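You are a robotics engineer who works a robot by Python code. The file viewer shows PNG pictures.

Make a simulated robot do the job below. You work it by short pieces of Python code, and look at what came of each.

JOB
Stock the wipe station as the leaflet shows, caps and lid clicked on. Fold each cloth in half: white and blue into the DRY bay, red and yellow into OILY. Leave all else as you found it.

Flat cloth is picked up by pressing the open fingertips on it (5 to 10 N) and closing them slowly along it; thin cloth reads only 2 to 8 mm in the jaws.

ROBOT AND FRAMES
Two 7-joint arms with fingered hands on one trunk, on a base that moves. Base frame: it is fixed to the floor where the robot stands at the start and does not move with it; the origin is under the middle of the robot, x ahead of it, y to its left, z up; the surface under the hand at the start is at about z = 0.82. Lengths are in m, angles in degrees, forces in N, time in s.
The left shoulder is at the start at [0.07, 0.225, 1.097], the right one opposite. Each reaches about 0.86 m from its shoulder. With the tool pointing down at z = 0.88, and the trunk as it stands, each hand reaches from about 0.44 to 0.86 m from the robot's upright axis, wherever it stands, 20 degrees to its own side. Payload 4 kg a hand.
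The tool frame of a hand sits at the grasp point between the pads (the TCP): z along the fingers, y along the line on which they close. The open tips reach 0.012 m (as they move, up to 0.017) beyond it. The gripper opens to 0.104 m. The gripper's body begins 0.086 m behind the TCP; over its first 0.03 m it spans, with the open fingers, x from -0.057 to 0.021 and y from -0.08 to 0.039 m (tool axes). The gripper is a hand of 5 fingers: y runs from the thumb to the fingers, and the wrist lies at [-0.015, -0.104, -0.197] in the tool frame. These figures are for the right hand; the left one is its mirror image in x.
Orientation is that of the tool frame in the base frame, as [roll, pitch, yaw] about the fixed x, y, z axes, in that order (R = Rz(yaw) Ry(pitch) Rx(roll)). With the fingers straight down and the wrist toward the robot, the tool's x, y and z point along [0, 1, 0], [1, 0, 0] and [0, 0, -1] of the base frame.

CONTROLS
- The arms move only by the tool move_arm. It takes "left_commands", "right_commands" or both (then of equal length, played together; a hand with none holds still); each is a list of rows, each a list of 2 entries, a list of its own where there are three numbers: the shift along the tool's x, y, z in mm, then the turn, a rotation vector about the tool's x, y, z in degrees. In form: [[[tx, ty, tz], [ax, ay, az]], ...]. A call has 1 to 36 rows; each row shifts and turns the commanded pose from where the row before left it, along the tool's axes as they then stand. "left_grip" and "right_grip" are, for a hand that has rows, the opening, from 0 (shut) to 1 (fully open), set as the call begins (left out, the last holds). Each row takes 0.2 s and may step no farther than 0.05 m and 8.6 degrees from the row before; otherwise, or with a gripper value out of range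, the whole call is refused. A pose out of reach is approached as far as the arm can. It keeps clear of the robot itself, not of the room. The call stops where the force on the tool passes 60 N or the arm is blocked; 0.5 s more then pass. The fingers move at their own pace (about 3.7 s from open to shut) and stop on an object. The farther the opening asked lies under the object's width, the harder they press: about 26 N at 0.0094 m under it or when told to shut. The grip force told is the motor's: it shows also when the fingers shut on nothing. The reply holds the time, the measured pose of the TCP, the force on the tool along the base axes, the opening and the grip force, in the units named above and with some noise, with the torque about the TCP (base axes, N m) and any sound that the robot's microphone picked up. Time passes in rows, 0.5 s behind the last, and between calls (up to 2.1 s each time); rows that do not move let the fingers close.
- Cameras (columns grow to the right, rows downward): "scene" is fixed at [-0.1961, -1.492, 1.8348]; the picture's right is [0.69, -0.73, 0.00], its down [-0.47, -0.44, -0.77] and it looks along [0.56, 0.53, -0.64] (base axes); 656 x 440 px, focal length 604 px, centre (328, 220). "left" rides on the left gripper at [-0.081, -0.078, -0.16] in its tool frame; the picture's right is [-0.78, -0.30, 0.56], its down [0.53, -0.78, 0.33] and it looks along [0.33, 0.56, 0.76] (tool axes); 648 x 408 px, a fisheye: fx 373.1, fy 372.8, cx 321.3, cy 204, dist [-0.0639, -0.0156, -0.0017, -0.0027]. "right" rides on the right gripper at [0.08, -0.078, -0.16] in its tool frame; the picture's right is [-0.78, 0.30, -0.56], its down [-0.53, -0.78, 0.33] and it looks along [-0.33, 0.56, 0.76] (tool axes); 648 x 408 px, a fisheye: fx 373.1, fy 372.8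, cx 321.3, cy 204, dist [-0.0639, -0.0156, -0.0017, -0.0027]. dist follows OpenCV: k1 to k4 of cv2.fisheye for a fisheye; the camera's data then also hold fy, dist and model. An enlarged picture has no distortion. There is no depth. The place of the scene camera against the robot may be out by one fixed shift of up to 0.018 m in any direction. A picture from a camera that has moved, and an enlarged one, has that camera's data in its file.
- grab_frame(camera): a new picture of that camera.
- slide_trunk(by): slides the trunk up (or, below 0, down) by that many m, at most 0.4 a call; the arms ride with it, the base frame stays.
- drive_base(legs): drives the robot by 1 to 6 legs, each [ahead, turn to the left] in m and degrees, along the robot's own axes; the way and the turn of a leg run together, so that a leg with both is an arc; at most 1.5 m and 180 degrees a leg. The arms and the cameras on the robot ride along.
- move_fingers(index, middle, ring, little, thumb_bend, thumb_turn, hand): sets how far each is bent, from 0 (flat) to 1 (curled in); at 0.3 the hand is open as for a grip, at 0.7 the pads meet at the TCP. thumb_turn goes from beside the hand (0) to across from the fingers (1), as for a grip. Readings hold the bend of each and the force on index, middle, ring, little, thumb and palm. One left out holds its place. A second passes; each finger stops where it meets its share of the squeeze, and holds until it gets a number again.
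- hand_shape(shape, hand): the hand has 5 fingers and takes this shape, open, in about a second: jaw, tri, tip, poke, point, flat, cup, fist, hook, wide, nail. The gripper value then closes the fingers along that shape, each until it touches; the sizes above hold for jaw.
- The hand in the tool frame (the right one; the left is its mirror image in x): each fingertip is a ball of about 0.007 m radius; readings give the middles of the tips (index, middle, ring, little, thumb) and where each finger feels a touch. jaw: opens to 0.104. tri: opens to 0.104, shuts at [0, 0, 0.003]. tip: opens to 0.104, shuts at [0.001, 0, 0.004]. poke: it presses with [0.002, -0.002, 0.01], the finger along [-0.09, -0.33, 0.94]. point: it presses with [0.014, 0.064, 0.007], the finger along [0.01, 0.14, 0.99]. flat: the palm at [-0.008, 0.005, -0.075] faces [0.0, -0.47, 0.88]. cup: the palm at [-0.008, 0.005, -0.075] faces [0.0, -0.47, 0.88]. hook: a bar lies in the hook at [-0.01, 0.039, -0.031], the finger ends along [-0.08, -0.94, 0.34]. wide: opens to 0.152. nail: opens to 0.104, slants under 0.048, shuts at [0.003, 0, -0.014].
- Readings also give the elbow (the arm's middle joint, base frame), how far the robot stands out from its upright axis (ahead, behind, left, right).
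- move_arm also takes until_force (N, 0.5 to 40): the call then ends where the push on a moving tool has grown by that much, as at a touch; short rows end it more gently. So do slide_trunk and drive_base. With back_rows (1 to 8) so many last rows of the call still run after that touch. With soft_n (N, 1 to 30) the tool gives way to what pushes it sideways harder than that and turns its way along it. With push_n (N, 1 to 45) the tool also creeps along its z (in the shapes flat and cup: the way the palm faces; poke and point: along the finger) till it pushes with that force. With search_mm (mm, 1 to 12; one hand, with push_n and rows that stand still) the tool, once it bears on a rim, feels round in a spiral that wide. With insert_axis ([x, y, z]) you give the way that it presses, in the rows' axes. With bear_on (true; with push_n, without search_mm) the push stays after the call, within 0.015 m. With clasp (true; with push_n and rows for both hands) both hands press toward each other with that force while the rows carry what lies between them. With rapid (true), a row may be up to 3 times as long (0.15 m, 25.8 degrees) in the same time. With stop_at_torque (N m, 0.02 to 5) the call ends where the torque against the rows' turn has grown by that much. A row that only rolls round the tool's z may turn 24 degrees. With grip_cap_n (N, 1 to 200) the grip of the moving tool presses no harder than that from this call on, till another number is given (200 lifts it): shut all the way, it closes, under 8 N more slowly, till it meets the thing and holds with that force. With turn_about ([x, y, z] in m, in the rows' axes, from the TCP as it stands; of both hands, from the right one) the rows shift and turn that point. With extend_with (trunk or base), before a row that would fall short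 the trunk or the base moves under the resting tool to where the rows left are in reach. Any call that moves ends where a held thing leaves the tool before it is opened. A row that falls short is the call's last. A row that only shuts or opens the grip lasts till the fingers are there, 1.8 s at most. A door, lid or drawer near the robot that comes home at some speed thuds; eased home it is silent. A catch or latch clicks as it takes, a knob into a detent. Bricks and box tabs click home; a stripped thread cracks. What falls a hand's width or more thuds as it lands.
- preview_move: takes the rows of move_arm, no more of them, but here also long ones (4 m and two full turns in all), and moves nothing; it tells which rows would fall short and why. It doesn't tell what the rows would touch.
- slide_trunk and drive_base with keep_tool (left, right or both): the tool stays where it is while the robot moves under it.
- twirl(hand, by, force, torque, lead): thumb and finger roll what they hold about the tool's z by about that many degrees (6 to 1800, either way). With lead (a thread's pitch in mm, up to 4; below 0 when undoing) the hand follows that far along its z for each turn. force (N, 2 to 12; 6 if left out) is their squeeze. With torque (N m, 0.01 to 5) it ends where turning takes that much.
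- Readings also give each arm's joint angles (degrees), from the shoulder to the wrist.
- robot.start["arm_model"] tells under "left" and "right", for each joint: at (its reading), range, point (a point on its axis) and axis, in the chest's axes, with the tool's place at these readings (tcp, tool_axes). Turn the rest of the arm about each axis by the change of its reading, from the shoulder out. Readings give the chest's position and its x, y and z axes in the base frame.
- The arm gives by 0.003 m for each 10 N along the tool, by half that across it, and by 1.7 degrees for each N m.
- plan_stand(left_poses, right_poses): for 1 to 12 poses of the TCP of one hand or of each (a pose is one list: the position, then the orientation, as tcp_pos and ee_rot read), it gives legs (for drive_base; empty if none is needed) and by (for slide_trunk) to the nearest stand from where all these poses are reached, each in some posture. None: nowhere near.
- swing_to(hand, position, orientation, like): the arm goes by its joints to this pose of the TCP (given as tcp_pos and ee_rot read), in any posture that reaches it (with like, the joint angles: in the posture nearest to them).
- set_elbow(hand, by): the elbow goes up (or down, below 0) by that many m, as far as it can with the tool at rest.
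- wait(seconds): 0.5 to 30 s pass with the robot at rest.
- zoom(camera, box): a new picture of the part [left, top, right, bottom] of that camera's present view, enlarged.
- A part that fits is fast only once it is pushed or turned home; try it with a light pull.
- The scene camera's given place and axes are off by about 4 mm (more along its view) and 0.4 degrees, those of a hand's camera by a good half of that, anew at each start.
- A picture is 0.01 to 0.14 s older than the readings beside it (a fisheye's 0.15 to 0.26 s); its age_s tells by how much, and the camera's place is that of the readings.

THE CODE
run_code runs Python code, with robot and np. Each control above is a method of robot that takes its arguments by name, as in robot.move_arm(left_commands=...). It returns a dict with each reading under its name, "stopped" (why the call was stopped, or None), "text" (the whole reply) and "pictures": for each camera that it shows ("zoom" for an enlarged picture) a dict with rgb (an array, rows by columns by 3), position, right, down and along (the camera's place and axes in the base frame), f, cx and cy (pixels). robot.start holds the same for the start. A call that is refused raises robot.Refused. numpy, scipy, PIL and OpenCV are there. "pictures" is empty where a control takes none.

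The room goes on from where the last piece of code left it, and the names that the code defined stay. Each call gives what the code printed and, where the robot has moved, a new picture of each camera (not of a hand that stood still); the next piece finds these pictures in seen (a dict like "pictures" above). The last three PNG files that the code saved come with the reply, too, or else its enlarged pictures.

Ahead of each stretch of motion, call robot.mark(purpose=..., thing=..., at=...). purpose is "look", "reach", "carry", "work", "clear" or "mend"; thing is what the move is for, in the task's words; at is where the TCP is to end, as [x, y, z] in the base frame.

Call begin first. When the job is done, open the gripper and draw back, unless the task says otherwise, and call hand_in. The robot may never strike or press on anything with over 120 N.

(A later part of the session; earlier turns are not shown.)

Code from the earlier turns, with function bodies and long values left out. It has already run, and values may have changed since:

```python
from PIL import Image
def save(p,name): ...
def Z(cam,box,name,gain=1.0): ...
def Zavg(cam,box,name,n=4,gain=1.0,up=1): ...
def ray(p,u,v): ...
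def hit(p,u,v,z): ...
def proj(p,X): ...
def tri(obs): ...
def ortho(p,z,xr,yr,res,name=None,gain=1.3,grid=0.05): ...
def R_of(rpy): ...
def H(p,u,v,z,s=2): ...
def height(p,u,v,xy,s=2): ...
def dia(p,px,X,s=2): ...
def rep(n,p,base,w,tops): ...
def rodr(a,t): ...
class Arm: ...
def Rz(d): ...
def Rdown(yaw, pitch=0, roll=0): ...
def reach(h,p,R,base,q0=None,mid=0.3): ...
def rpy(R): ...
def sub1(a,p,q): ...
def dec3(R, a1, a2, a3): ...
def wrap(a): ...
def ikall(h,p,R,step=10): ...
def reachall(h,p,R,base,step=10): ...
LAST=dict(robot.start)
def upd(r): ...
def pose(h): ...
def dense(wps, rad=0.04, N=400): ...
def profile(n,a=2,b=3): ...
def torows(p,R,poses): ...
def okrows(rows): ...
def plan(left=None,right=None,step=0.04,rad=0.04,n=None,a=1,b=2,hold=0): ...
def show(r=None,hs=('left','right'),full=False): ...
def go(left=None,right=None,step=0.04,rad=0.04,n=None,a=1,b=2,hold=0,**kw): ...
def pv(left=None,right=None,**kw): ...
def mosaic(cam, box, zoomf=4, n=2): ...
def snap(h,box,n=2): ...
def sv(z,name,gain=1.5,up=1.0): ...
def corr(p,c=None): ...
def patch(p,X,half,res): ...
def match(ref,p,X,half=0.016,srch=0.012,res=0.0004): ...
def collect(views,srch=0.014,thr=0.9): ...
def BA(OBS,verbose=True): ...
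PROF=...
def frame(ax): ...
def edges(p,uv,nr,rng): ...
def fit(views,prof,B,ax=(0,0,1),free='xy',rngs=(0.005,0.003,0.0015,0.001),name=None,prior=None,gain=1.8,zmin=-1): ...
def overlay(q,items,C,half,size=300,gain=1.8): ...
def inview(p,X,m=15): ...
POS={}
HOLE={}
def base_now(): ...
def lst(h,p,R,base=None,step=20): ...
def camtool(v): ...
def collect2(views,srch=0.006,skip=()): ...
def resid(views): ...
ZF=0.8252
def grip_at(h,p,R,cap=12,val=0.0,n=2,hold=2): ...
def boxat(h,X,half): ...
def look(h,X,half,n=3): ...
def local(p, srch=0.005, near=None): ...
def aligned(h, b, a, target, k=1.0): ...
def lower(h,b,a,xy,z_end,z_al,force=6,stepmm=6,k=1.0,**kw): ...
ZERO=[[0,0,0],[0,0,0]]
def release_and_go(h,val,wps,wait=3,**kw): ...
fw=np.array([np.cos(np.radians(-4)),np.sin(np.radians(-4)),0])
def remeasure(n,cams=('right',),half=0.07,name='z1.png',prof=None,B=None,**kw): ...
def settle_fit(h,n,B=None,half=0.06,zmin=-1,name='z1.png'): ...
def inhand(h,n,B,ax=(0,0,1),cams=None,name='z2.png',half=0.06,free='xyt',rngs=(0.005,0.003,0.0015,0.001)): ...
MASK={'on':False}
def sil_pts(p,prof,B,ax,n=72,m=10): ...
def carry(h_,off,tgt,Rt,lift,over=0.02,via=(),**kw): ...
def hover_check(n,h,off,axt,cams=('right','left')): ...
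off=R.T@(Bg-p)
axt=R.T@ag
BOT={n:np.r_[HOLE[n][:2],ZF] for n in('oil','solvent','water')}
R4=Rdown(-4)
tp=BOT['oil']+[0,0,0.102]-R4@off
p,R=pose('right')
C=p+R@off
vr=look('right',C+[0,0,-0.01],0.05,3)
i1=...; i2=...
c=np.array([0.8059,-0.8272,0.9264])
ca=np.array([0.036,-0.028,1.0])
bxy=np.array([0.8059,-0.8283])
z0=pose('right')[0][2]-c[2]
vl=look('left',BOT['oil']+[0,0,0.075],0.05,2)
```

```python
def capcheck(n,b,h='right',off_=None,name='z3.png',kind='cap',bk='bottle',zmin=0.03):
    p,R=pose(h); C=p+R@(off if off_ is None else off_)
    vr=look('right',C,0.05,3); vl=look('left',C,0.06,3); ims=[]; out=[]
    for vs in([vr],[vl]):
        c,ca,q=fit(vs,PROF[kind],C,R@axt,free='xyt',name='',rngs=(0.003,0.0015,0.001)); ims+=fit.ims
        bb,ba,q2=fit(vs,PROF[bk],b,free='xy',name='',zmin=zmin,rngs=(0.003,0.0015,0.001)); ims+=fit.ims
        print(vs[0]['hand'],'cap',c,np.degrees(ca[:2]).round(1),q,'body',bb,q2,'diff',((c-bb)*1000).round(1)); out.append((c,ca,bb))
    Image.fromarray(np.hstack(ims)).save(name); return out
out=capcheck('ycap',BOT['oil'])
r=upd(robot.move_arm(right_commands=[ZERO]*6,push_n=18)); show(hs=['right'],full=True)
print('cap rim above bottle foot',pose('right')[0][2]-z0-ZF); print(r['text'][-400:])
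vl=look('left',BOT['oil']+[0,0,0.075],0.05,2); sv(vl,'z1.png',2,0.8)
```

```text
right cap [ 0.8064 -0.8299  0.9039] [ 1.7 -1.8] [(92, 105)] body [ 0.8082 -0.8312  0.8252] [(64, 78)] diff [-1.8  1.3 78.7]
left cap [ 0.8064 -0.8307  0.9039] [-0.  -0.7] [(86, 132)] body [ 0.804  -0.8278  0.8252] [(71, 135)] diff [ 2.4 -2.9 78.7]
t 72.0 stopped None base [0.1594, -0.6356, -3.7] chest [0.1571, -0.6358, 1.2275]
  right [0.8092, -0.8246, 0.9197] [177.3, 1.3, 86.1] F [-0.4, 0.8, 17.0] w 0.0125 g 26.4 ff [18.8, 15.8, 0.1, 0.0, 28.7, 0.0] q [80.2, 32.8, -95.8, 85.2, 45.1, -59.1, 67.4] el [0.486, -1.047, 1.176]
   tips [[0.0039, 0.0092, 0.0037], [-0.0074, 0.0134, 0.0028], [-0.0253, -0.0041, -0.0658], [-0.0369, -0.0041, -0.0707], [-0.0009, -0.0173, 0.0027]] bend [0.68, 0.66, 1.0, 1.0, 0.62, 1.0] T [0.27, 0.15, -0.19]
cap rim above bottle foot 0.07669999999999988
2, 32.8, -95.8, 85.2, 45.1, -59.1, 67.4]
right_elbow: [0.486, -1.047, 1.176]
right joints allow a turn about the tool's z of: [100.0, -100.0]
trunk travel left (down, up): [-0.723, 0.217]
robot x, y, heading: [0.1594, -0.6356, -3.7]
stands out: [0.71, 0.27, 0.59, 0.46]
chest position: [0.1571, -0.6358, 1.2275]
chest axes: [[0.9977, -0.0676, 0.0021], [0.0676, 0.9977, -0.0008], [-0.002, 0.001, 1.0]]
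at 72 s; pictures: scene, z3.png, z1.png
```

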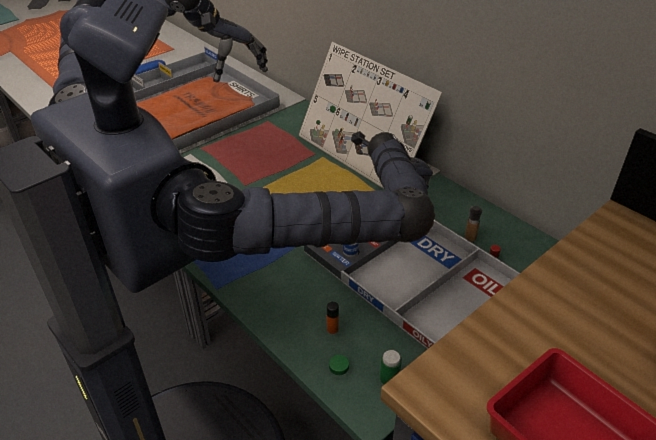

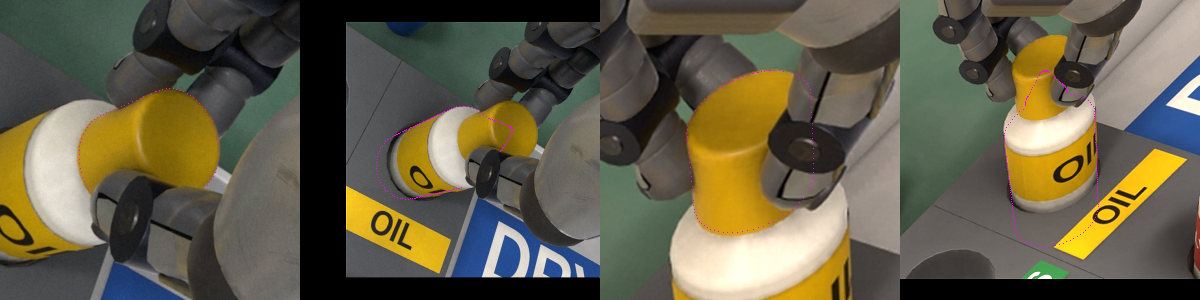

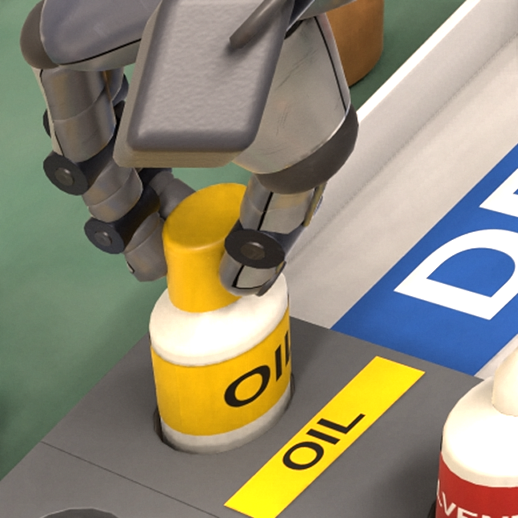

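```python
print([k for k in LAST if k not in robot.start]); print({k:LAST[k] for k in LAST if k not in robot.start}); print(r['text'][:300])
vl=look('left',BOT['oil']+[0,0,0.08],0.03,4); sv(vl,'z1.png',1.7)
vr=look('right',BOT['oil']+[0,0,0.08],0.035,4); sv(vr,'z2.png',1.9)
```

```text
["left joints allow a turn about the tool's z of", "right joints allow a turn about the tool's z of", 'left_mean force', 'right_mean force', 'right_touch', 'heard', 'stopped in row 10 (right hand)']
{"left joints allow a turn about the tool's z of": [30.0, -320.0], "right joints allow a turn about the tool's z of": [100.0, -100.0], 'left_mean force': [-1.06, -0.67, 0.62], 'right_mean force': [-0.15, 0.19, 12.98], 'right_touch': [[0.0021, 0.0069, 0.0038], [-0.0072, 0.009, 0.0035], None, None, [-0.0023, -0.0124, 0.0033]], 'heard': 'snap', 'stopped in row 10 (right hand)': "the force on the tool changed by as much as was asked; the commanded pose now lies on the row's line, as far along as the tool got"}
time: 72.0
left_tcp_pos: [0.6209, -0.4471, 1.1905]
left_ee_rot: [179.9, 0.1, 71.2]
left_ft_force: [-1.2, -0.6, 0.5]
left_mean force: [-1.06, -0.67, 0.62]
left_ft_torque: [0.24, -0.16, -0.12]
left_gripper_width: 0.1037
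left_finger_force: 0.0
left_shape: jaw
left_bend: [0.3, 0.3, 0.3, 0.3, 0.3, 0.97]
at 72 s; pictures: z1.png, z2.png
```

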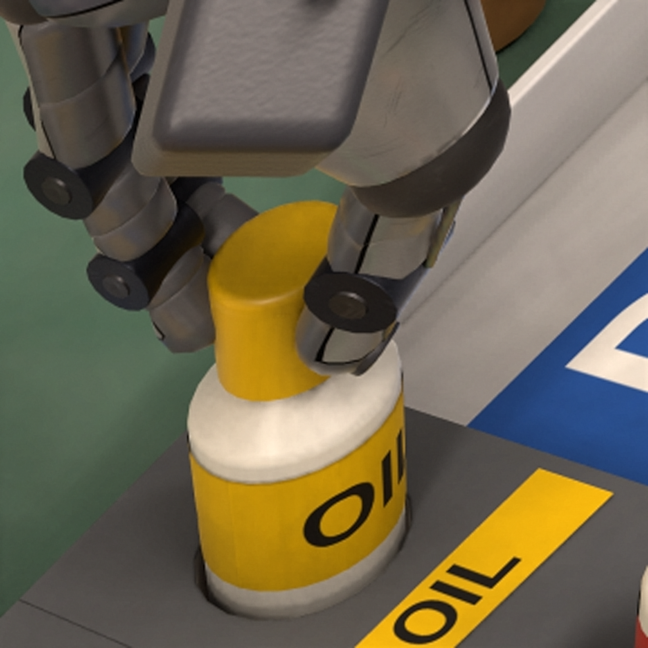

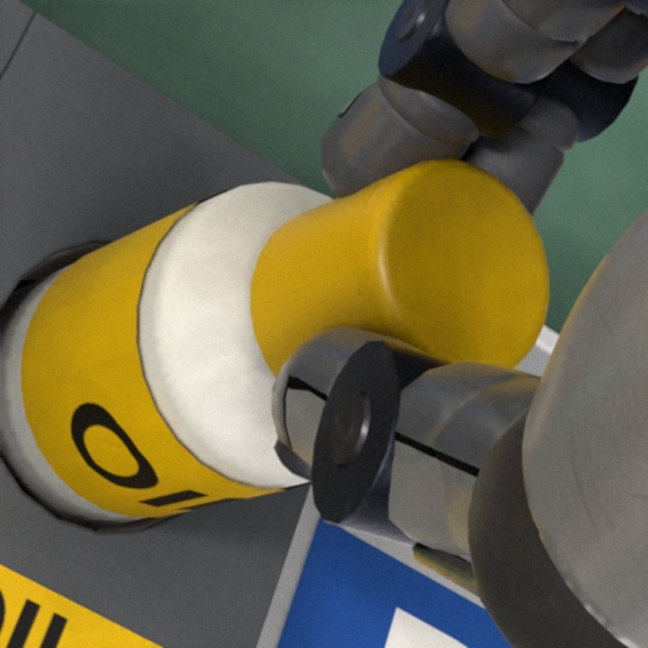

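```python
print('heard in press call:',r.get('heard'))
HEARD=[]
def upd(r):
    for k in list(LAST):
        if k not in robot.start: del LAST[k]
    for k,v in r.items():
        if k!='pictures': LAST[k]=v
    if r.get('heard'): HEARD.append((r['time'],r['heard'])); print('  HEARD',r['time'],r['heard'])
    return r
v0=look('left',BOT['oil']+[0,0,0.06],0.05,2)
p,R=pose('right')
r=upd(robot.move_arm(right_commands=[[[0,0,-4],[0,0,0]],[[0,0,-4],[0,0,0]],[[0,0,-4],[0,0,0]],ZERO],grip_cap_n=18,right_grip=0.0)); show(hs=['right'],full=True)
v1=look('left',BOT['oil']+[0,0,0.06],0.05,2)
Image.fromarray(np.hstack([np.clip(v['rgb']*1.8,0,255).astype(np.uint8) for v in(v0,v1)])).resize((1000,500)).save('z1.png')
```

```text
heard in press call: None
t 73.2 stopped None base [0.1594, -0.6356, -3.7] chest [0.1593, -0.6367, 1.2273]
  right [0.8073, -0.8262, 0.9211] [177.9, 1.5, 86.0] F [0.2, 0.1, 3.5] w 0.0113 g 17.7 ff [6.8, 10.9, 0.1, 0.0, 17.9, 0.0] q [80.4, 33.1, -95.6, 85.9, 45.6, -60.0, 67.1] el [0.485, -1.049, 1.178]
   tips [[0.0095, 0.0092, 0.0039], [-0.0084, 0.0136, 0.0038], [-0.0253, -0.0041, -0.0658], [-0.0369, -0.0041, -0.0707], [-0.0023, -0.017, 0.0035]] bend [0.68, 0.65, 1.0, 1.0, 0.62, 1.0] T [0.2, 0.21, -0.22]
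at 73 s; pictures: scene, z1.png
```

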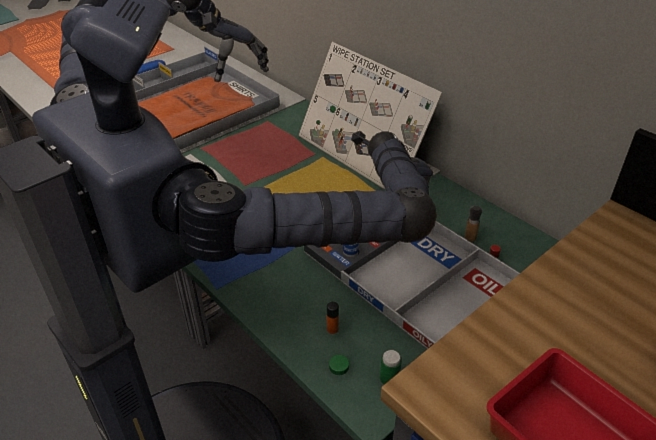

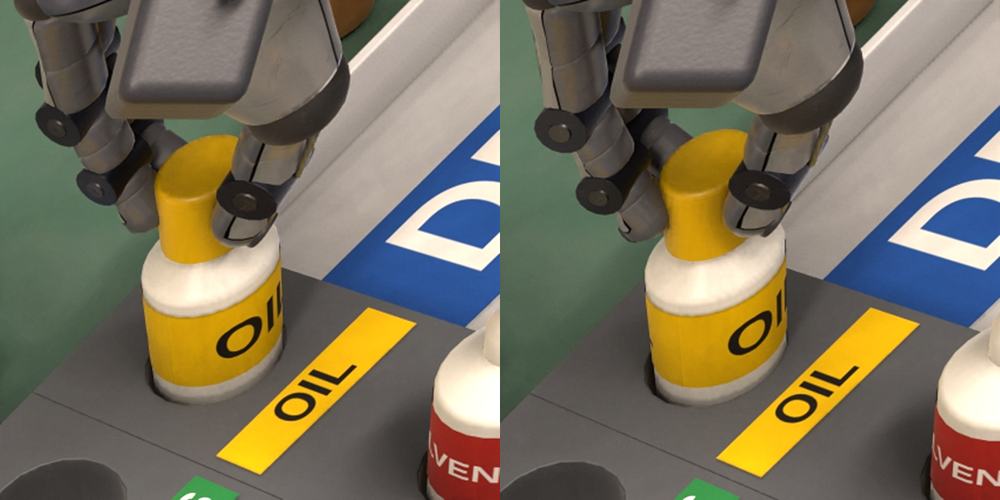

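```python
r=upd(robot.move_arm(right_commands=[[[0,0,-4.5],[0,0,0]],[[0,0,-4.5],[0,0,0]],ZERO])); show(hs=['right'])
v2=look('left',BOT['oil']+[0,0,0.06],0.05,2)
Image.fromarray(np.hstack([np.clip(v['rgb']*1.8,0,255).astype(np.uint8) for v in(v1,v2)])).resize((900,450)).save('z1.png')
```

```text
t 74.1 stopped None base [0.1594, -0.6356, -3.7] chest [0.1594, -0.6368, 1.2274]
  right [0.8071, -0.8266, 0.9295] [177.9, 1.5, 86.0] F [0.1, -0.9, 0.3] w 0.0113 g 17.8 ff [7.5, 9.7, 0.0, 0.1, 17.0, 0.0] q [81.1, 33.4, -95.1, 86.5, 46.3, -60.8, 66.6] el [0.485, -1.05, 1.181]
at 74 s; pictures: scene, right, z1.png
```

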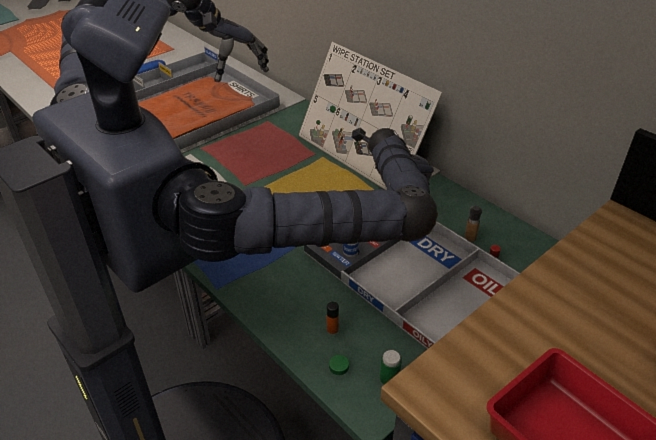

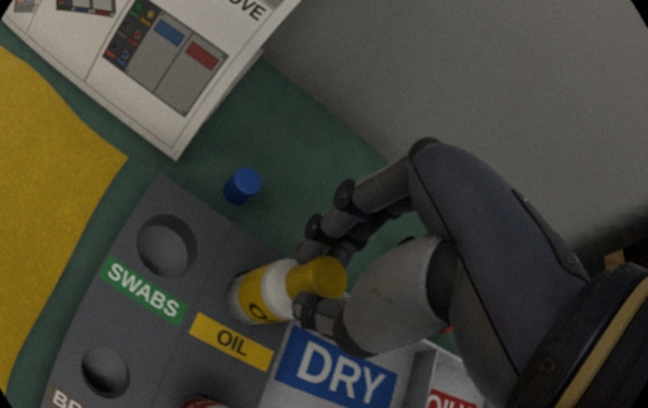

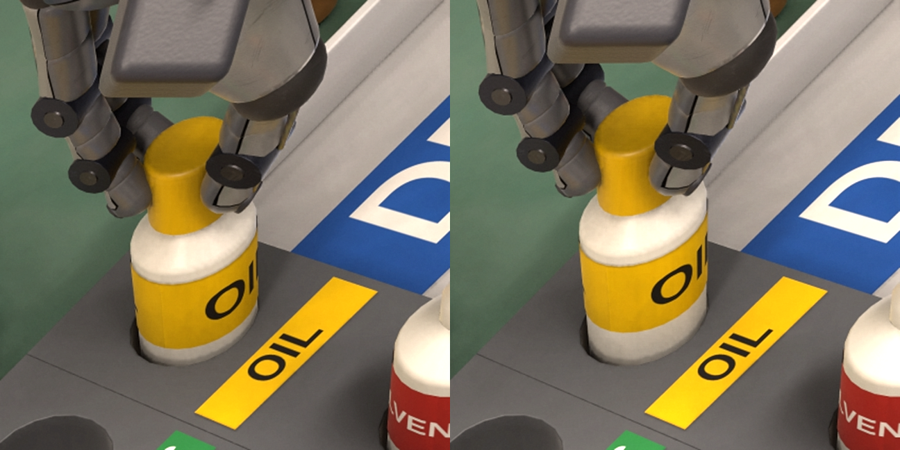

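```python
r=upd(robot.move_arm(right_commands=[[[0,0,4.2],[0,0,0]],[[0,0,4.2],[0,0,0]]])); show(hs=['right'])
p,R=pose('right'); P=POS['bcap']; Rw=Rdown(-30)
wps=[(p+[0,0,0.045],R),(P+[0,0,0.125],Rw),(P+[0,0,0.055],Rw)]
rr=pv(right=wps+[(P+[0,0,0.018],Rw)],rad=0.025,b=3,hold=1)
assert 'every row' in rr['text']
robot.mark(purpose='reach',thing='blue cap',at=list(P+[0,0,0.018]))
r=release_and_go('right',0.42,wps,rad=0.025,step=0.03,b=3,hold=1); show(hs=['right'])
MASK['on']=False
B,q=settle_fit('right','bcap',half=0.04)
vl=look('left',P+[-0.03,0,0.07],0.12,2); sv(vl,'z2.png',1.8)
```

```text
t 74.9 stopped None base [0.1594, -0.6356, -3.7] chest [0.1598, -0.6369, 1.2274]
  right [0.8071, -0.8268, 0.9213] [178.0, 1.5, 86.1] F [0.3, -0.5, 0.4] w 0.0117 g 18.1 ff [7.6, 9.7, 0.0, 0.0, 17.2, 0.0] q [80.3, 33.3, -95.2, 86.1, 45.6, -60.2, 66.9] el [0.484, -1.049, 1.177]
11 rows: every row is in reach
right fingertips at the last pose, as now bent (base frame): [[0.906, -0.793, 0.837], [0.9, -0.811, 0.837], [0.876, -0.816, 0.907], [0.869, -0.826, 0.912], [0.878, -0.788, 0.838]]
t 79.3 stopped None base [0.1594, -0.6356, -3.7] chest [0.1594, -0.6368, 1.2282]
  right [0.8925, -0.7968, 0.8778] [179.8, 0.1, 60.0] F [1.5, -0.7, 1.7] w 0.0429 g 0.0 ff [0.0, 0.1, 0.1, 0.0, 0.1, 0.1] q [76.5, 6.8, -94.3, 43.2, 47.6, -63.4, 77.0] el [0.532, -0.907, 1.15]
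bcap seen at [ 0.8923 -0.7964  0.8222] [ 0.1 -0.1  0. ] [(129, 143)]
at 79 s; pictures: scene, right, z1.png, z2.png
```

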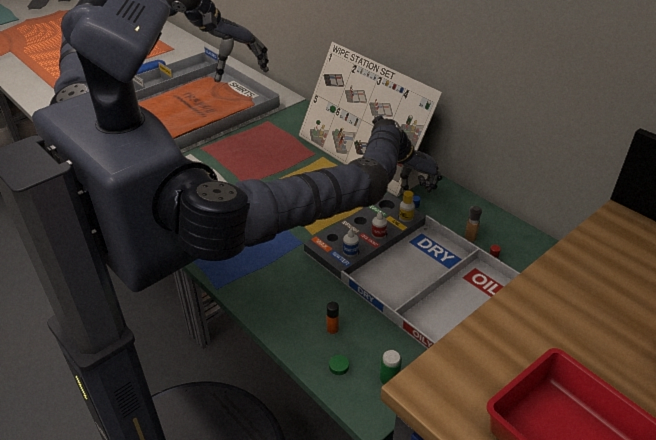

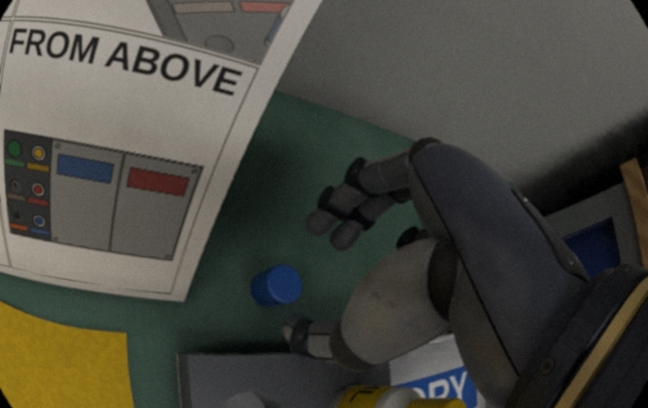

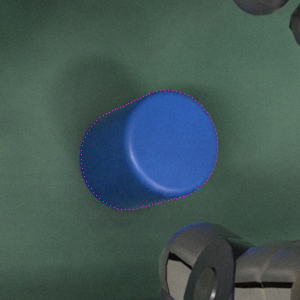

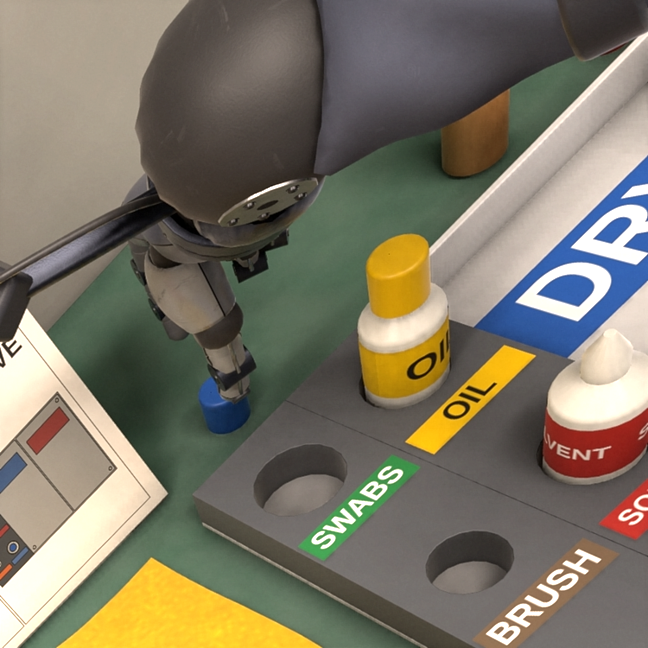

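```python
tp=B+[0,0,0.018]-Rw@np.array([-0.0005,-0.0015,0])
r=go(right=[(tp,Rw)],step=0.012,until_force=8); show(hs=['right'])
assert not r['stopped']
r=upd(robot.move_arm(right_commands=[ZERO]*7,right_grip=0.0,grip_cap_n=20)); show(hs=['right'],full=True)
MASK['on']=True
(Bg,ag,_),=inhand('right','bcap',B,half=0.04)
p,R=pose('right'); off=R.T@(Bg-p); axt=R.T@ag; print(off,axt)
```

```text
t 81.4 stopped None base [0.1594, -0.6356, -3.7] chest [0.1595, -0.6368, 1.2282]
  right [0.8938, -0.7961, 0.84] [-179.7, -0.1, 60.0] F [-1.4, 0.3, 2.5] w 0.0429 g 0.1 ff [0.1, 0.0, 0.0, 0.0, 0.0, 0.0] q [72.8, 3.2, -93.8, 35.1, 46.6, -58.5, 75.2] el [0.529, -0.886, 1.129]
t 84.2 stopped None base [0.1594, -0.6356, -3.7] chest [0.1594, -0.6368, 1.2282]
  right [0.8937, -0.7961, 0.8403] [-179.7, -0.1, 60.0] F [-1.4, 0.2, 3.2] w 0.0117 g 14.2 ff [10.5, 6.7, 0.0, 0.1, 14.5, 0.0] q [72.8, 3.3, -93.8, 35.2, 46.6, -58.5, 75.3] el [0.529, -0.887, 1.129]
   tips [[0.0099, 0.0109, 0.005], [-0.0084, 0.0131, 0.004], [-0.0243, -0.0052, -0.065], [-0.0363, -0.0051, -0.0705], [-0.0005, -0.017, 0.0027]] bend [0.65, 0.65, 1.0, 1.0, 0.63, 1.0] T [0.04, 0.05, 0.11]
bcap right [ 0.8912 -0.7968  0.8223] [ 0.078 -0.073  0.994] [(110, 114)]
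[-0.0019 -0.0017  0.018 ] [-0.0223  0.0988 -0.9949]
at 84 s; pictures: scene, right, z2.png
```

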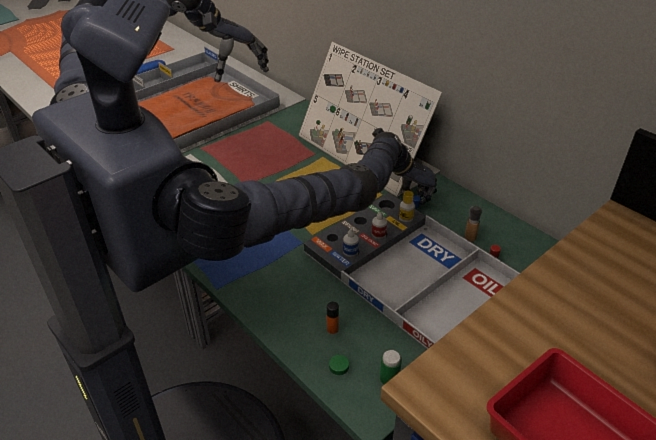

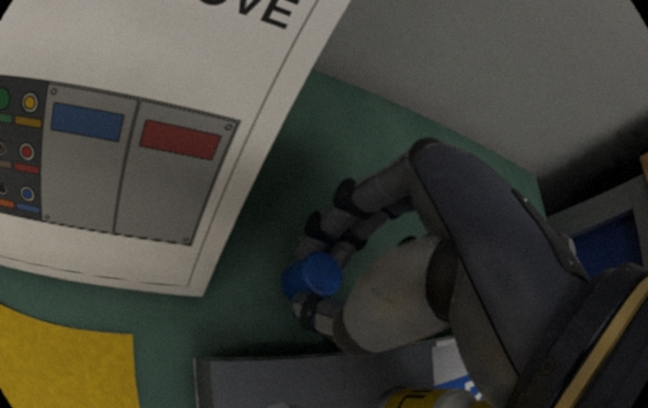

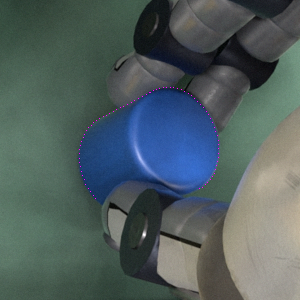

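```python
robot.mark(purpose='carry',thing='blue cap',at=list(BOT['water']+[0,0,0.095]))
r=carry('right',off,BOT['water']+[0,0,0.102],Rdown(-10),0.985); show(hs=['right'],full=True)
out=capcheck('bcap',BOT['water'])
```

```text
t 87.4 stopped None base [0.1594, -0.6356, -3.7] chest [0.1594, -0.637, 1.2264]
  right [0.6153, -0.81, 0.9438] [179.8, 0.2, 79.8] F [0.1, -0.6, 1.9] w 0.0101 g 14.1 ff [9.7, 4.6, 0.0, 0.1, 14.5, 0.1] q [80.6, 45.8, -97.8, 128.8, 38.3, -84.9, 94.7] el [0.439, -1.105, 1.184]
   tips [[0.0114, 0.011, 0.0045], [-0.0097, 0.0116, 0.0035], [-0.0243, -0.0052, -0.065], [-0.0363, -0.0051, -0.0705], [-0.0001, -0.0173, 0.0034]] bend [0.65, 0.66, 1.0, 1.0, 0.64, 1.0] T [-0.05, 0.03, 0.06]
right cap [ 0.6136 -0.8113  0.9257] [ 4.5 -0.7] [(116, 116)] body [ 0.6121 -0.8095  0.8252] [(88, 98)] diff [  1.5  -1.8 100.5]
left cap [ 0.6139 -0.8145  0.9258] [ 4.3 -2.6] [(106, 141)] body [ 0.6131 -0.813   0.8252] [(99, 129)] diff [  0.8  -1.5 100.6]
at 87 s; pictures: scene, right, z3.png
```

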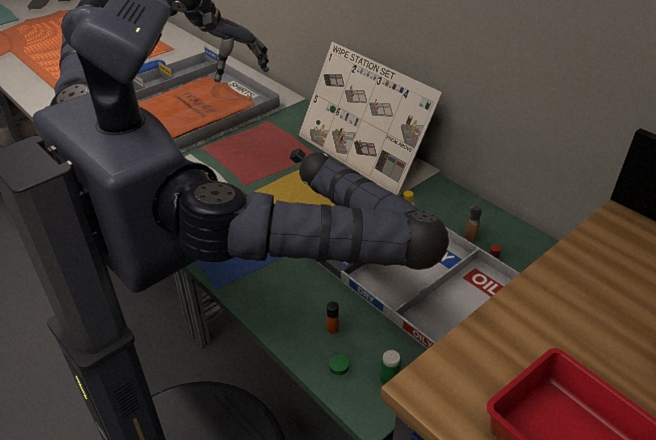

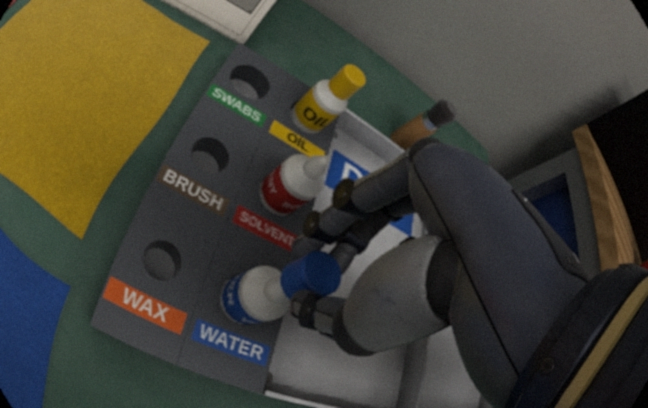

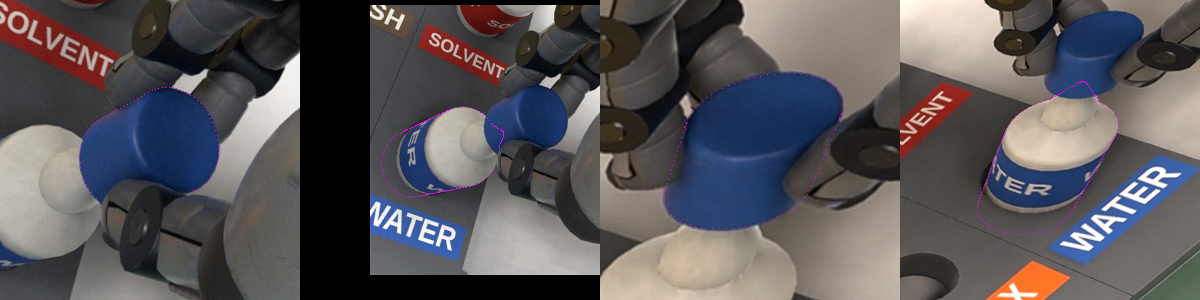

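```python
robot.mark(purpose='work',thing='blue cap',at=list(BOT['water']+[0,0,0.095]))
def seat(out,z_end,z_al,force=13,tiltk=0.85,cap=22):
    c=np.mean([o[0] for o in out],0); ca=np.mean([o[1] for o in out],0); bb=np.mean([o[2] for o in out],0)
    z0=pose('right')[0][2]-c[2]
    r=lower('right',c,ca,bb[:2],z_end,z_al,force=force,stepmm=4,k=tiltk,right_grip=0.0,grip_cap_n=cap); show(hs=['right'],full=True)
    print('rim above foot',pose('right')[0][2]-z0-ZF); return r
r=seat(out,ZF+0.064,ZF+0.098)
vl=look('left',BOT['water']+[0,0,0.06],0.05,2); sv(vl,'z1.png',1.8,0.7)
```

```text
HEARD 89.9 snap
aim [ 0.6129 -0.8079  0.9072]
t 89.9 stopped stopped in row 10 (right hand): the force on the tool changed by as much as was asked; the commanded pose now lies on the row's line, as far along as the tool got base [0.1594, -0.6356, -3.7] chest [0.1591, -0.6369, 1.2264]
  right [0.6149, -0.807, 0.9216] [175.5, 0.7, 79.7] F [1.7, -0.8, 4.2] w 0.0097 g 22.4 ff [11.5, 11.8, 0.0, 0.0, 21.6, 0.0] q [77.3, 44.4, -101.2, 129.1, 28.6, -85.8, 98.6] el [0.441, -1.099, 1.168]
   tips [[0.0114, 0.011, 0.0045], [-0.0089, 0.0132, 0.0034], [-0.0243, -0.0052, -0.065], [-0.0363, -0.0051, -0.0705], [-0.0019, -0.0149, 0.0028]] bend [0.65, 0.65, 1.0, 1.0, 0.64, 1.0] T [0.03, 0.12, -0.04]
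rim above foot 0.07834873112896068
at 90 s; pictures: scene, right, z1.png
```

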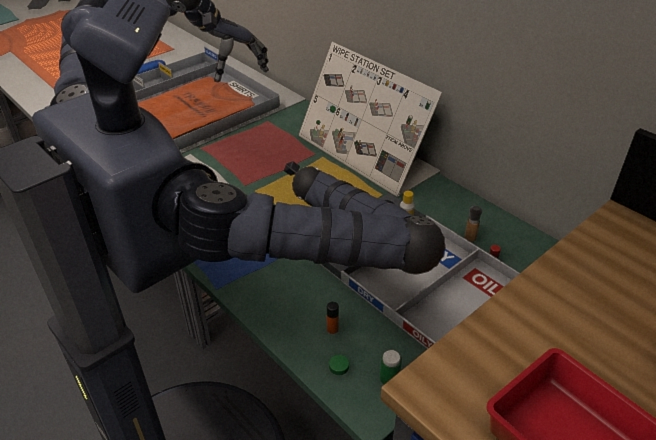

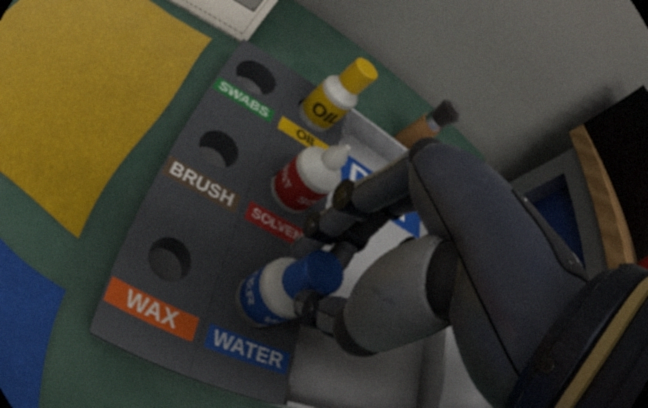

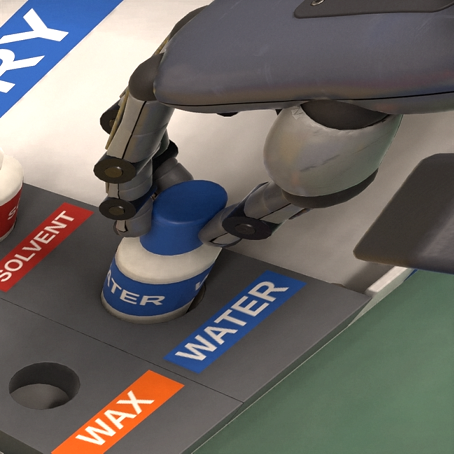

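```python
def pulltest(X,up=10):
    v0=look('left',X,0.05,2); p,R=pose('right')
    r=upd(robot.move_arm(right_commands=torows(p,R,[(p+[0,0,up/2000],R),(p+[0,0,up/1000],R)])+[ZERO])); show(hs=['right'])
    v1=look('left',X,0.05,2)
    Image.fromarray(np.hstack([np.clip(v['rgb']*1.8,0,255).astype(np.uint8) for v in(v0,v1)])).resize((900,450)).save('z1.png'); return p
p_seat=pulltest(BOT['water']+[0,0,0.06])
```

```text
t 90.9 stopped None base [0.1594, -0.6356, -3.7] chest [0.1595, -0.637, 1.2265]
  right [0.6135, -0.8075, 0.9295] [175.7, 0.8, 79.7] F [0.2, -0.4, 0.0] w 0.0109 g 15.6 ff [13.2, 10.3, 0.0, 0.1, 16.4, 0.0] q [78.1, 44.6, -100.3, 129.9, 30.1, -86.7, 98.1] el [0.441, -1.1, 1.172]
at 91 s; pictures: scene, right, z1.png
```

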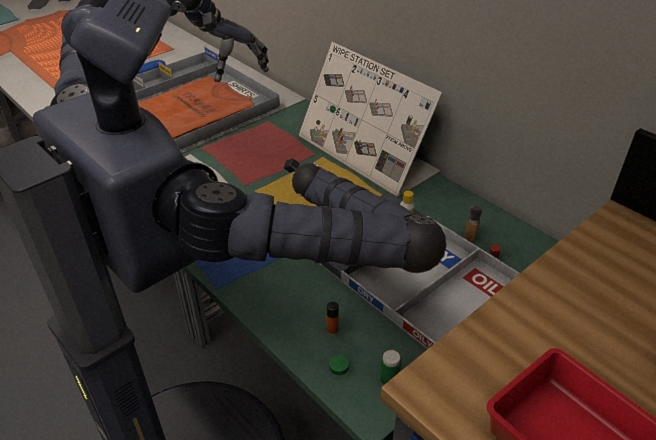

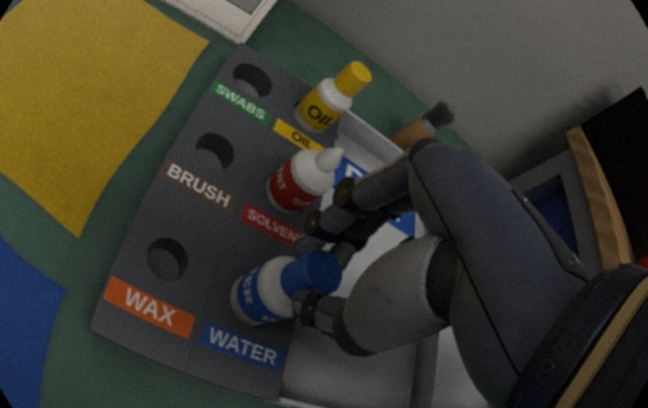

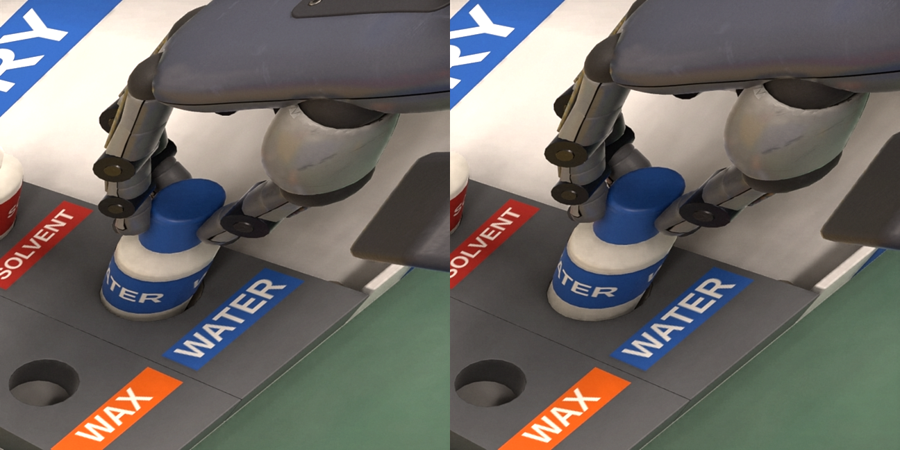

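```python
p,R=pose('right')
r=upd(robot.move_arm(right_commands=torows(p,R,[(p-[0,0,0.004],R),(p-[0,0,0.0078],R)]))); show(hs=['right'])
p,R=pose('right'); P=POS['rcap']; Rw=Rdown(-35)
wps=[(p+[0,0,0.05],R),(np.array([0.72,-0.98,0.975]),Rdown(-25)),(P+[0,0,0.13],Rw),(P+[0,0,0.055],Rw)]
rr=pv(right=wps+[(P+[0,0,0.018],Rw)],rad=0.035,b=3,hold=1)
assert 'every row' in rr['text']
robot.mark(purpose='reach',thing='red cap',at=list(P+[0,0,0.018]))
r=release_and_go('right',0.40,wps,rad=0.035,step=0.04,b=3,hold=1); show(hs=['right'],full=True)
MASK['on']=False
B,q=settle_fit('right','rcap',half=0.04)
v=look('right',B+[0,0,0.012],0.04,3); print('standing cap, free lean',fit([v],PROF['cap'],B,free='xyt',rngs=(0.002,0.001)))
vl=look('left',P+[-0.03,0,0.05],0.10,2); vs_=look('scene',P+[-0.02,0,0.03],0.09,2); sv(vl,'z2.png',1.8); sv(vs_,'z3.png',2)
```

```text
t 91.7 stopped None base [0.1594, -0.6356, -3.7] chest [0.1596, -0.6369, 1.2265]
  right [0.6138, -0.8067, 0.9225] [175.7, 0.8, 79.7] F [-0.2, -1.0, 1.7] w 0.0105 g 15.9 ff [11.9, 9.4, 0.0, 0.1, 16.3, 0.0] q [77.2, 44.4, -100.8, 129.3, 28.9, -86.2, 98.3] el [0.441, -1.099, 1.167]
17 rows: every row is in reach
right fingertips at the last pose, as now bent (base frame): [[0.881, -1.053, 0.834], [0.871, -1.07, 0.835], [0.847, -1.073, 0.904], [0.84, -1.083, 0.909], [0.852, -1.046, 0.836]]
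t 96.8 stopped None base [0.1594, -0.6356, -3.7] chest [0.1594, -0.6369, 1.2272]
  right [0.8653, -1.0554, 0.8749] [-179.6, 0.0, 55.0] F [-0.2, -0.2, 1.5] w 0.041 g 0.1 ff [0.1, 0.1, 0.1, 0.0, 0.1, 0.0] q [76.5, 34.3, -94.2, 50.3, 55.0, -52.4, 63.6] el [0.477, -1.054, 1.16]
   tips [[0.009, 0.0281, 0.0039], [-0.0091, 0.0282, 0.0044], [-0.025, -0.0073, -0.0561], [-0.036, -0.0084, -0.0616], [0.0, -0.0286, 0.0029]] bend [0.54, 0.54, 0.95, 0.96, 0.55, 1.0] T [0.14, 0.1, -0.03]
rcap seen at [ 0.8659 -1.0551  0.8222] [0.7 0.4 0. ] [(143, 143)]
standing cap, free lean (array([ 0.8659, -1.0547,  0.8222]), array([ 0.0046, -0.0267,  0.9996]), [(143, 143)])
at 97 s; pictures: scene, right, z1.png, z2.png, z3.png
```

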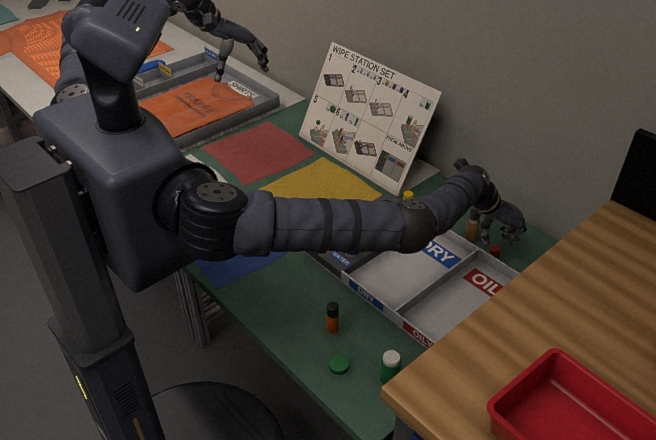

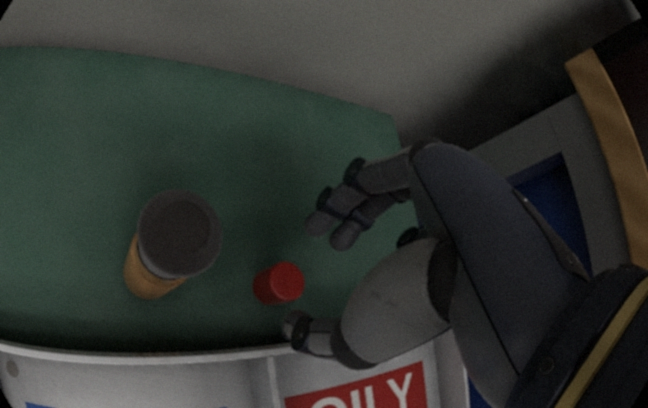

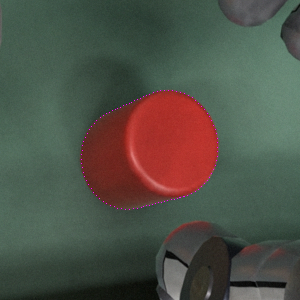

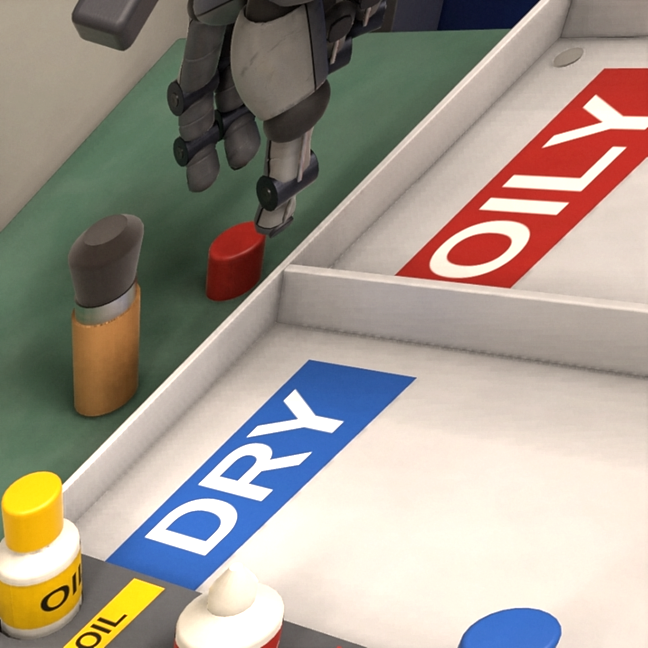

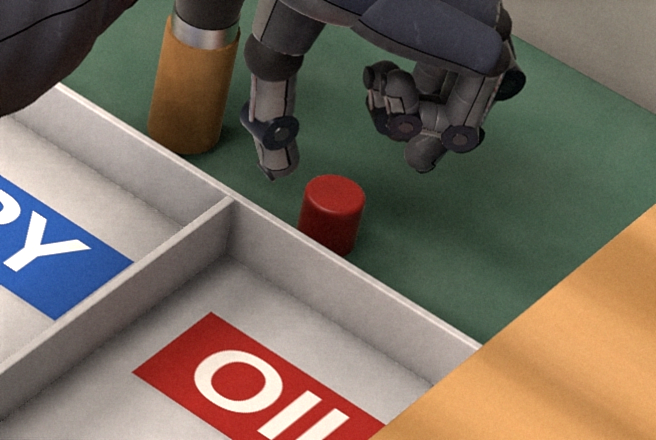

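```python
tp=B+[0,0,0.0185]-Rw@np.array([-0.0005,-0.002,0])
r=go(right=[(tp,Rw)],step=0.012,until_force=7); show(hs=['right'])
assert not r['stopped']
r=upd(robot.move_arm(right_commands=[ZERO]*5,right_grip=0.0,grip_cap_n=20)); show(hs=['right'],full=True)
MASK['on']=True
(Bg,ag,_),=inhand('right','rcap',B,half=0.04)
p,R=pose('right'); off=R.T@(Bg-p); axt=R.T@ag; print(off,axt)
assert LAST['right_finger_force']>8
robot.mark(purpose='carry',thing='red cap',at=list(BOT['solvent']+[0,0,0.095]))
r=carry('right',off,BOT['solvent']+[0,0,0.102],Rdown(-6),0.985); show(hs=['right'],full=True)
out=capcheck('rcap',BOT['solvent'])
```

```text
t 98.8 stopped None base [0.1594, -0.6356, -3.7] chest [0.1595, -0.6368, 1.2271]
  right [0.8683, -1.055, 0.842] [-180.0, 0.1, 55.0] F [1.2, -2.2, 3.3] w 0.0402 g 0.0 ff [0.1, 0.0, 0.0, 0.1, 1.9, 0.0] q [73.1, 31.3, -93.7, 44.5, 53.9, -48.6, 63.3] el [0.482, -1.0389, 1.141]
t 101.0 stopped None base [0.1594, -0.6356, -3.7] chest [0.1595, -0.6369, 1.2271]
  right [0.868, -1.0554, 0.8415] [179.9, 0.1, 55.0] F [0.0, -1.8, 2.4] w 0.0113 g 14.5 ff [7.9, 7.9, 0.1, 0.0, 14.3, 0.0] q [73.1, 31.3, -93.8, 44.7, 53.7, -48.5, 63.5] el [0.482, -1.0389, 1.141]
   tips [[0.0099, 0.012, 0.0057], [-0.009, 0.0142, 0.0042], [-0.0255, -0.0067, -0.0642], [-0.0358, -0.0079, -0.0689], [-0.0008, -0.0154, 0.0026]] bend [0.65, 0.65, 1.0, 1.0, 0.64, 1.0] T [0.3, 0.24, -0.07]
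rcap right [ 0.8662 -1.0573  0.8223] [ 0.064 -0.072  0.995] [(107, 118)]
[-0.0025 -0.0004  0.0192] [-0.024   0.096  -0.9951]
t 104.1 stopped None base [0.1594, -0.6356, -3.7] chest [0.1595, -0.6368, 1.2266]
  right [0.7095, -0.818, 0.9459] [179.9, -0.3, 84.1] F [0.4, -0.4, 0.7] w 0.0109 g 14.2 ff [9.9, 8.9, 0.1, 0.0, 14.7, 0.1] q [82.7, 42.4, -96.1, 109.9, 44.3, -71.3, 79.5] el [0.454, -1.091, 1.192]
   tips [[0.01, 0.0113, 0.0053], [-0.009, 0.0142, 0.0042], [-0.025, -0.004, -0.0659], [-0.037, -0.0055, -0.0715], [-0.0004, -0.0159, 0.0036]] bend [0.65, 0.65, 1.0, 1.0, 0.65, 1.0] T [0.14, -0.12, -0.18]
right cap [ 0.7085 -0.8195  0.9266] [ 4.8 -3.1] [(110, 116)] body [ 0.7084 -0.8187  0.8252] [(87, 99)] diff [  0.1  -0.8 101.4]
left cap [ 0.7094 -0.8219  0.9266] [ 2.6 -0.6] [(88, 141)] body [ 0.7096 -0.8218  0.8252] [(105, 136)] diff [ -0.2  -0.1 101.4]
at 104 s; pictures: scene, right, z2.png, z3.png
```

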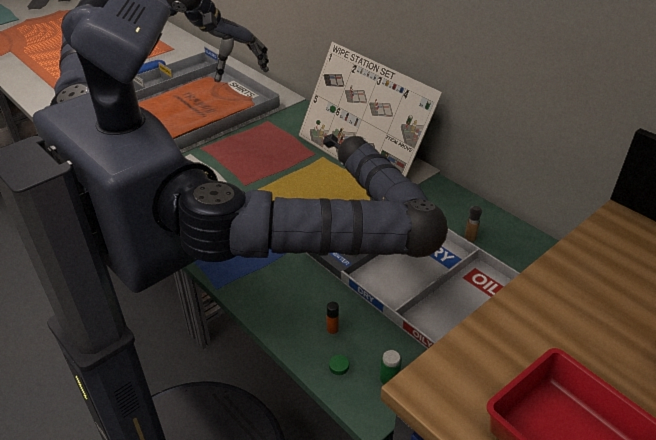

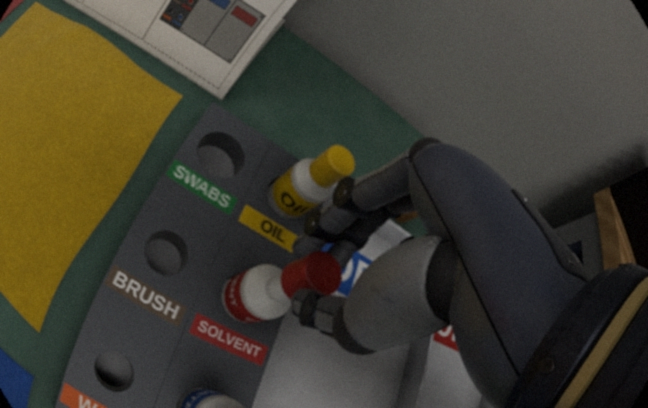

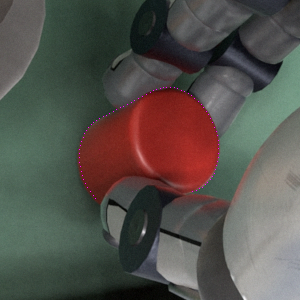

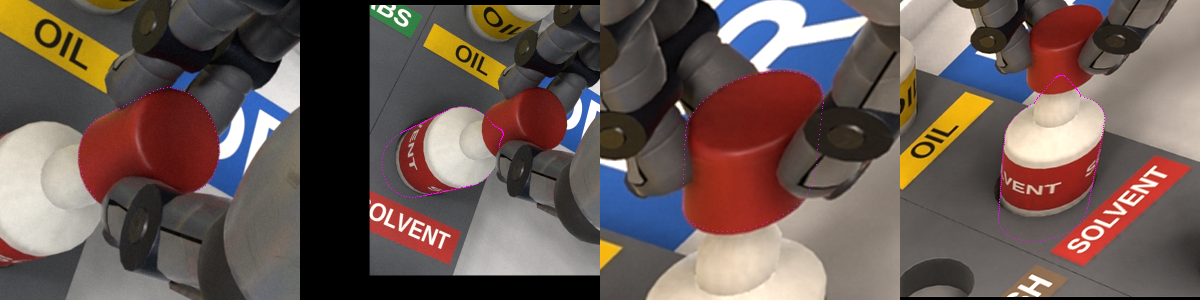

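```python
robot.mark(purpose='work',thing='red cap',at=list(BOT['solvent']+[0,0,0.095]))
r=seat(out,ZF+0.064,ZF+0.098)
if r.get('heard'): p_seat=pulltest(BOT['solvent']+[0,0,0.06])
else:
    vl=look('left',BOT['solvent']+[0,0,0.06],0.05,2); sv(vl,'z1.png',1.8,0.7)
```

```text
HEARD 106.6 snap
aim [ 0.7084 -0.817   0.9084]
t 106.6 stopped stopped in row 10 (right hand): the force on the tool changed by as much as was asked; the commanded pose now lies on the row's line, as far along as the tool got base [0.1594, -0.6356, -3.7] chest [0.1596, -0.6368, 1.2269]
  right [0.7102, -0.8173, 0.9222] [176.3, 1.1, 84.0] F [0.2, -2.7, 3.2] w 0.0105 g 21.6 ff [15.5, 14.5, 0.0, 0.1, 21.8, 0.0] q [79.9, 41.6, -98.5, 110.4, 35.9, -70.9, 83.7] el [0.455, -1.087, 1.179]
   tips [[0.0087, 0.0109, 0.0041], [-0.0101, 0.0142, 0.004], [-0.025, -0.004, -0.0659], [-0.037, -0.0055, -0.0715], [-0.0011, -0.0158, 0.0025]] bend [0.66, 0.65, 1.0, 1.0, 0.65, 1.0] T [0.35, 0.05, -0.05]
rim above foot 0.07771739779123377
t 107.4 stopped None base [0.1594, -0.6356, -3.7] chest [0.1594, -0.6368, 1.2271]
  right [0.7083, -0.8172, 0.9307] [176.4, 1.1, 84.0] F [1.0, -1.9, -1.5] w 0.0105 g 15.8 ff [12.6, 12.9, 0.1, 0.0, 16.4, 0.0] q [80.6, 41.9, -97.9, 111.2, 36.9, -71.8, 83.3] el [0.454, -1.089, 1.182]
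at 107 s; pictures: scene, right, z1.png
```

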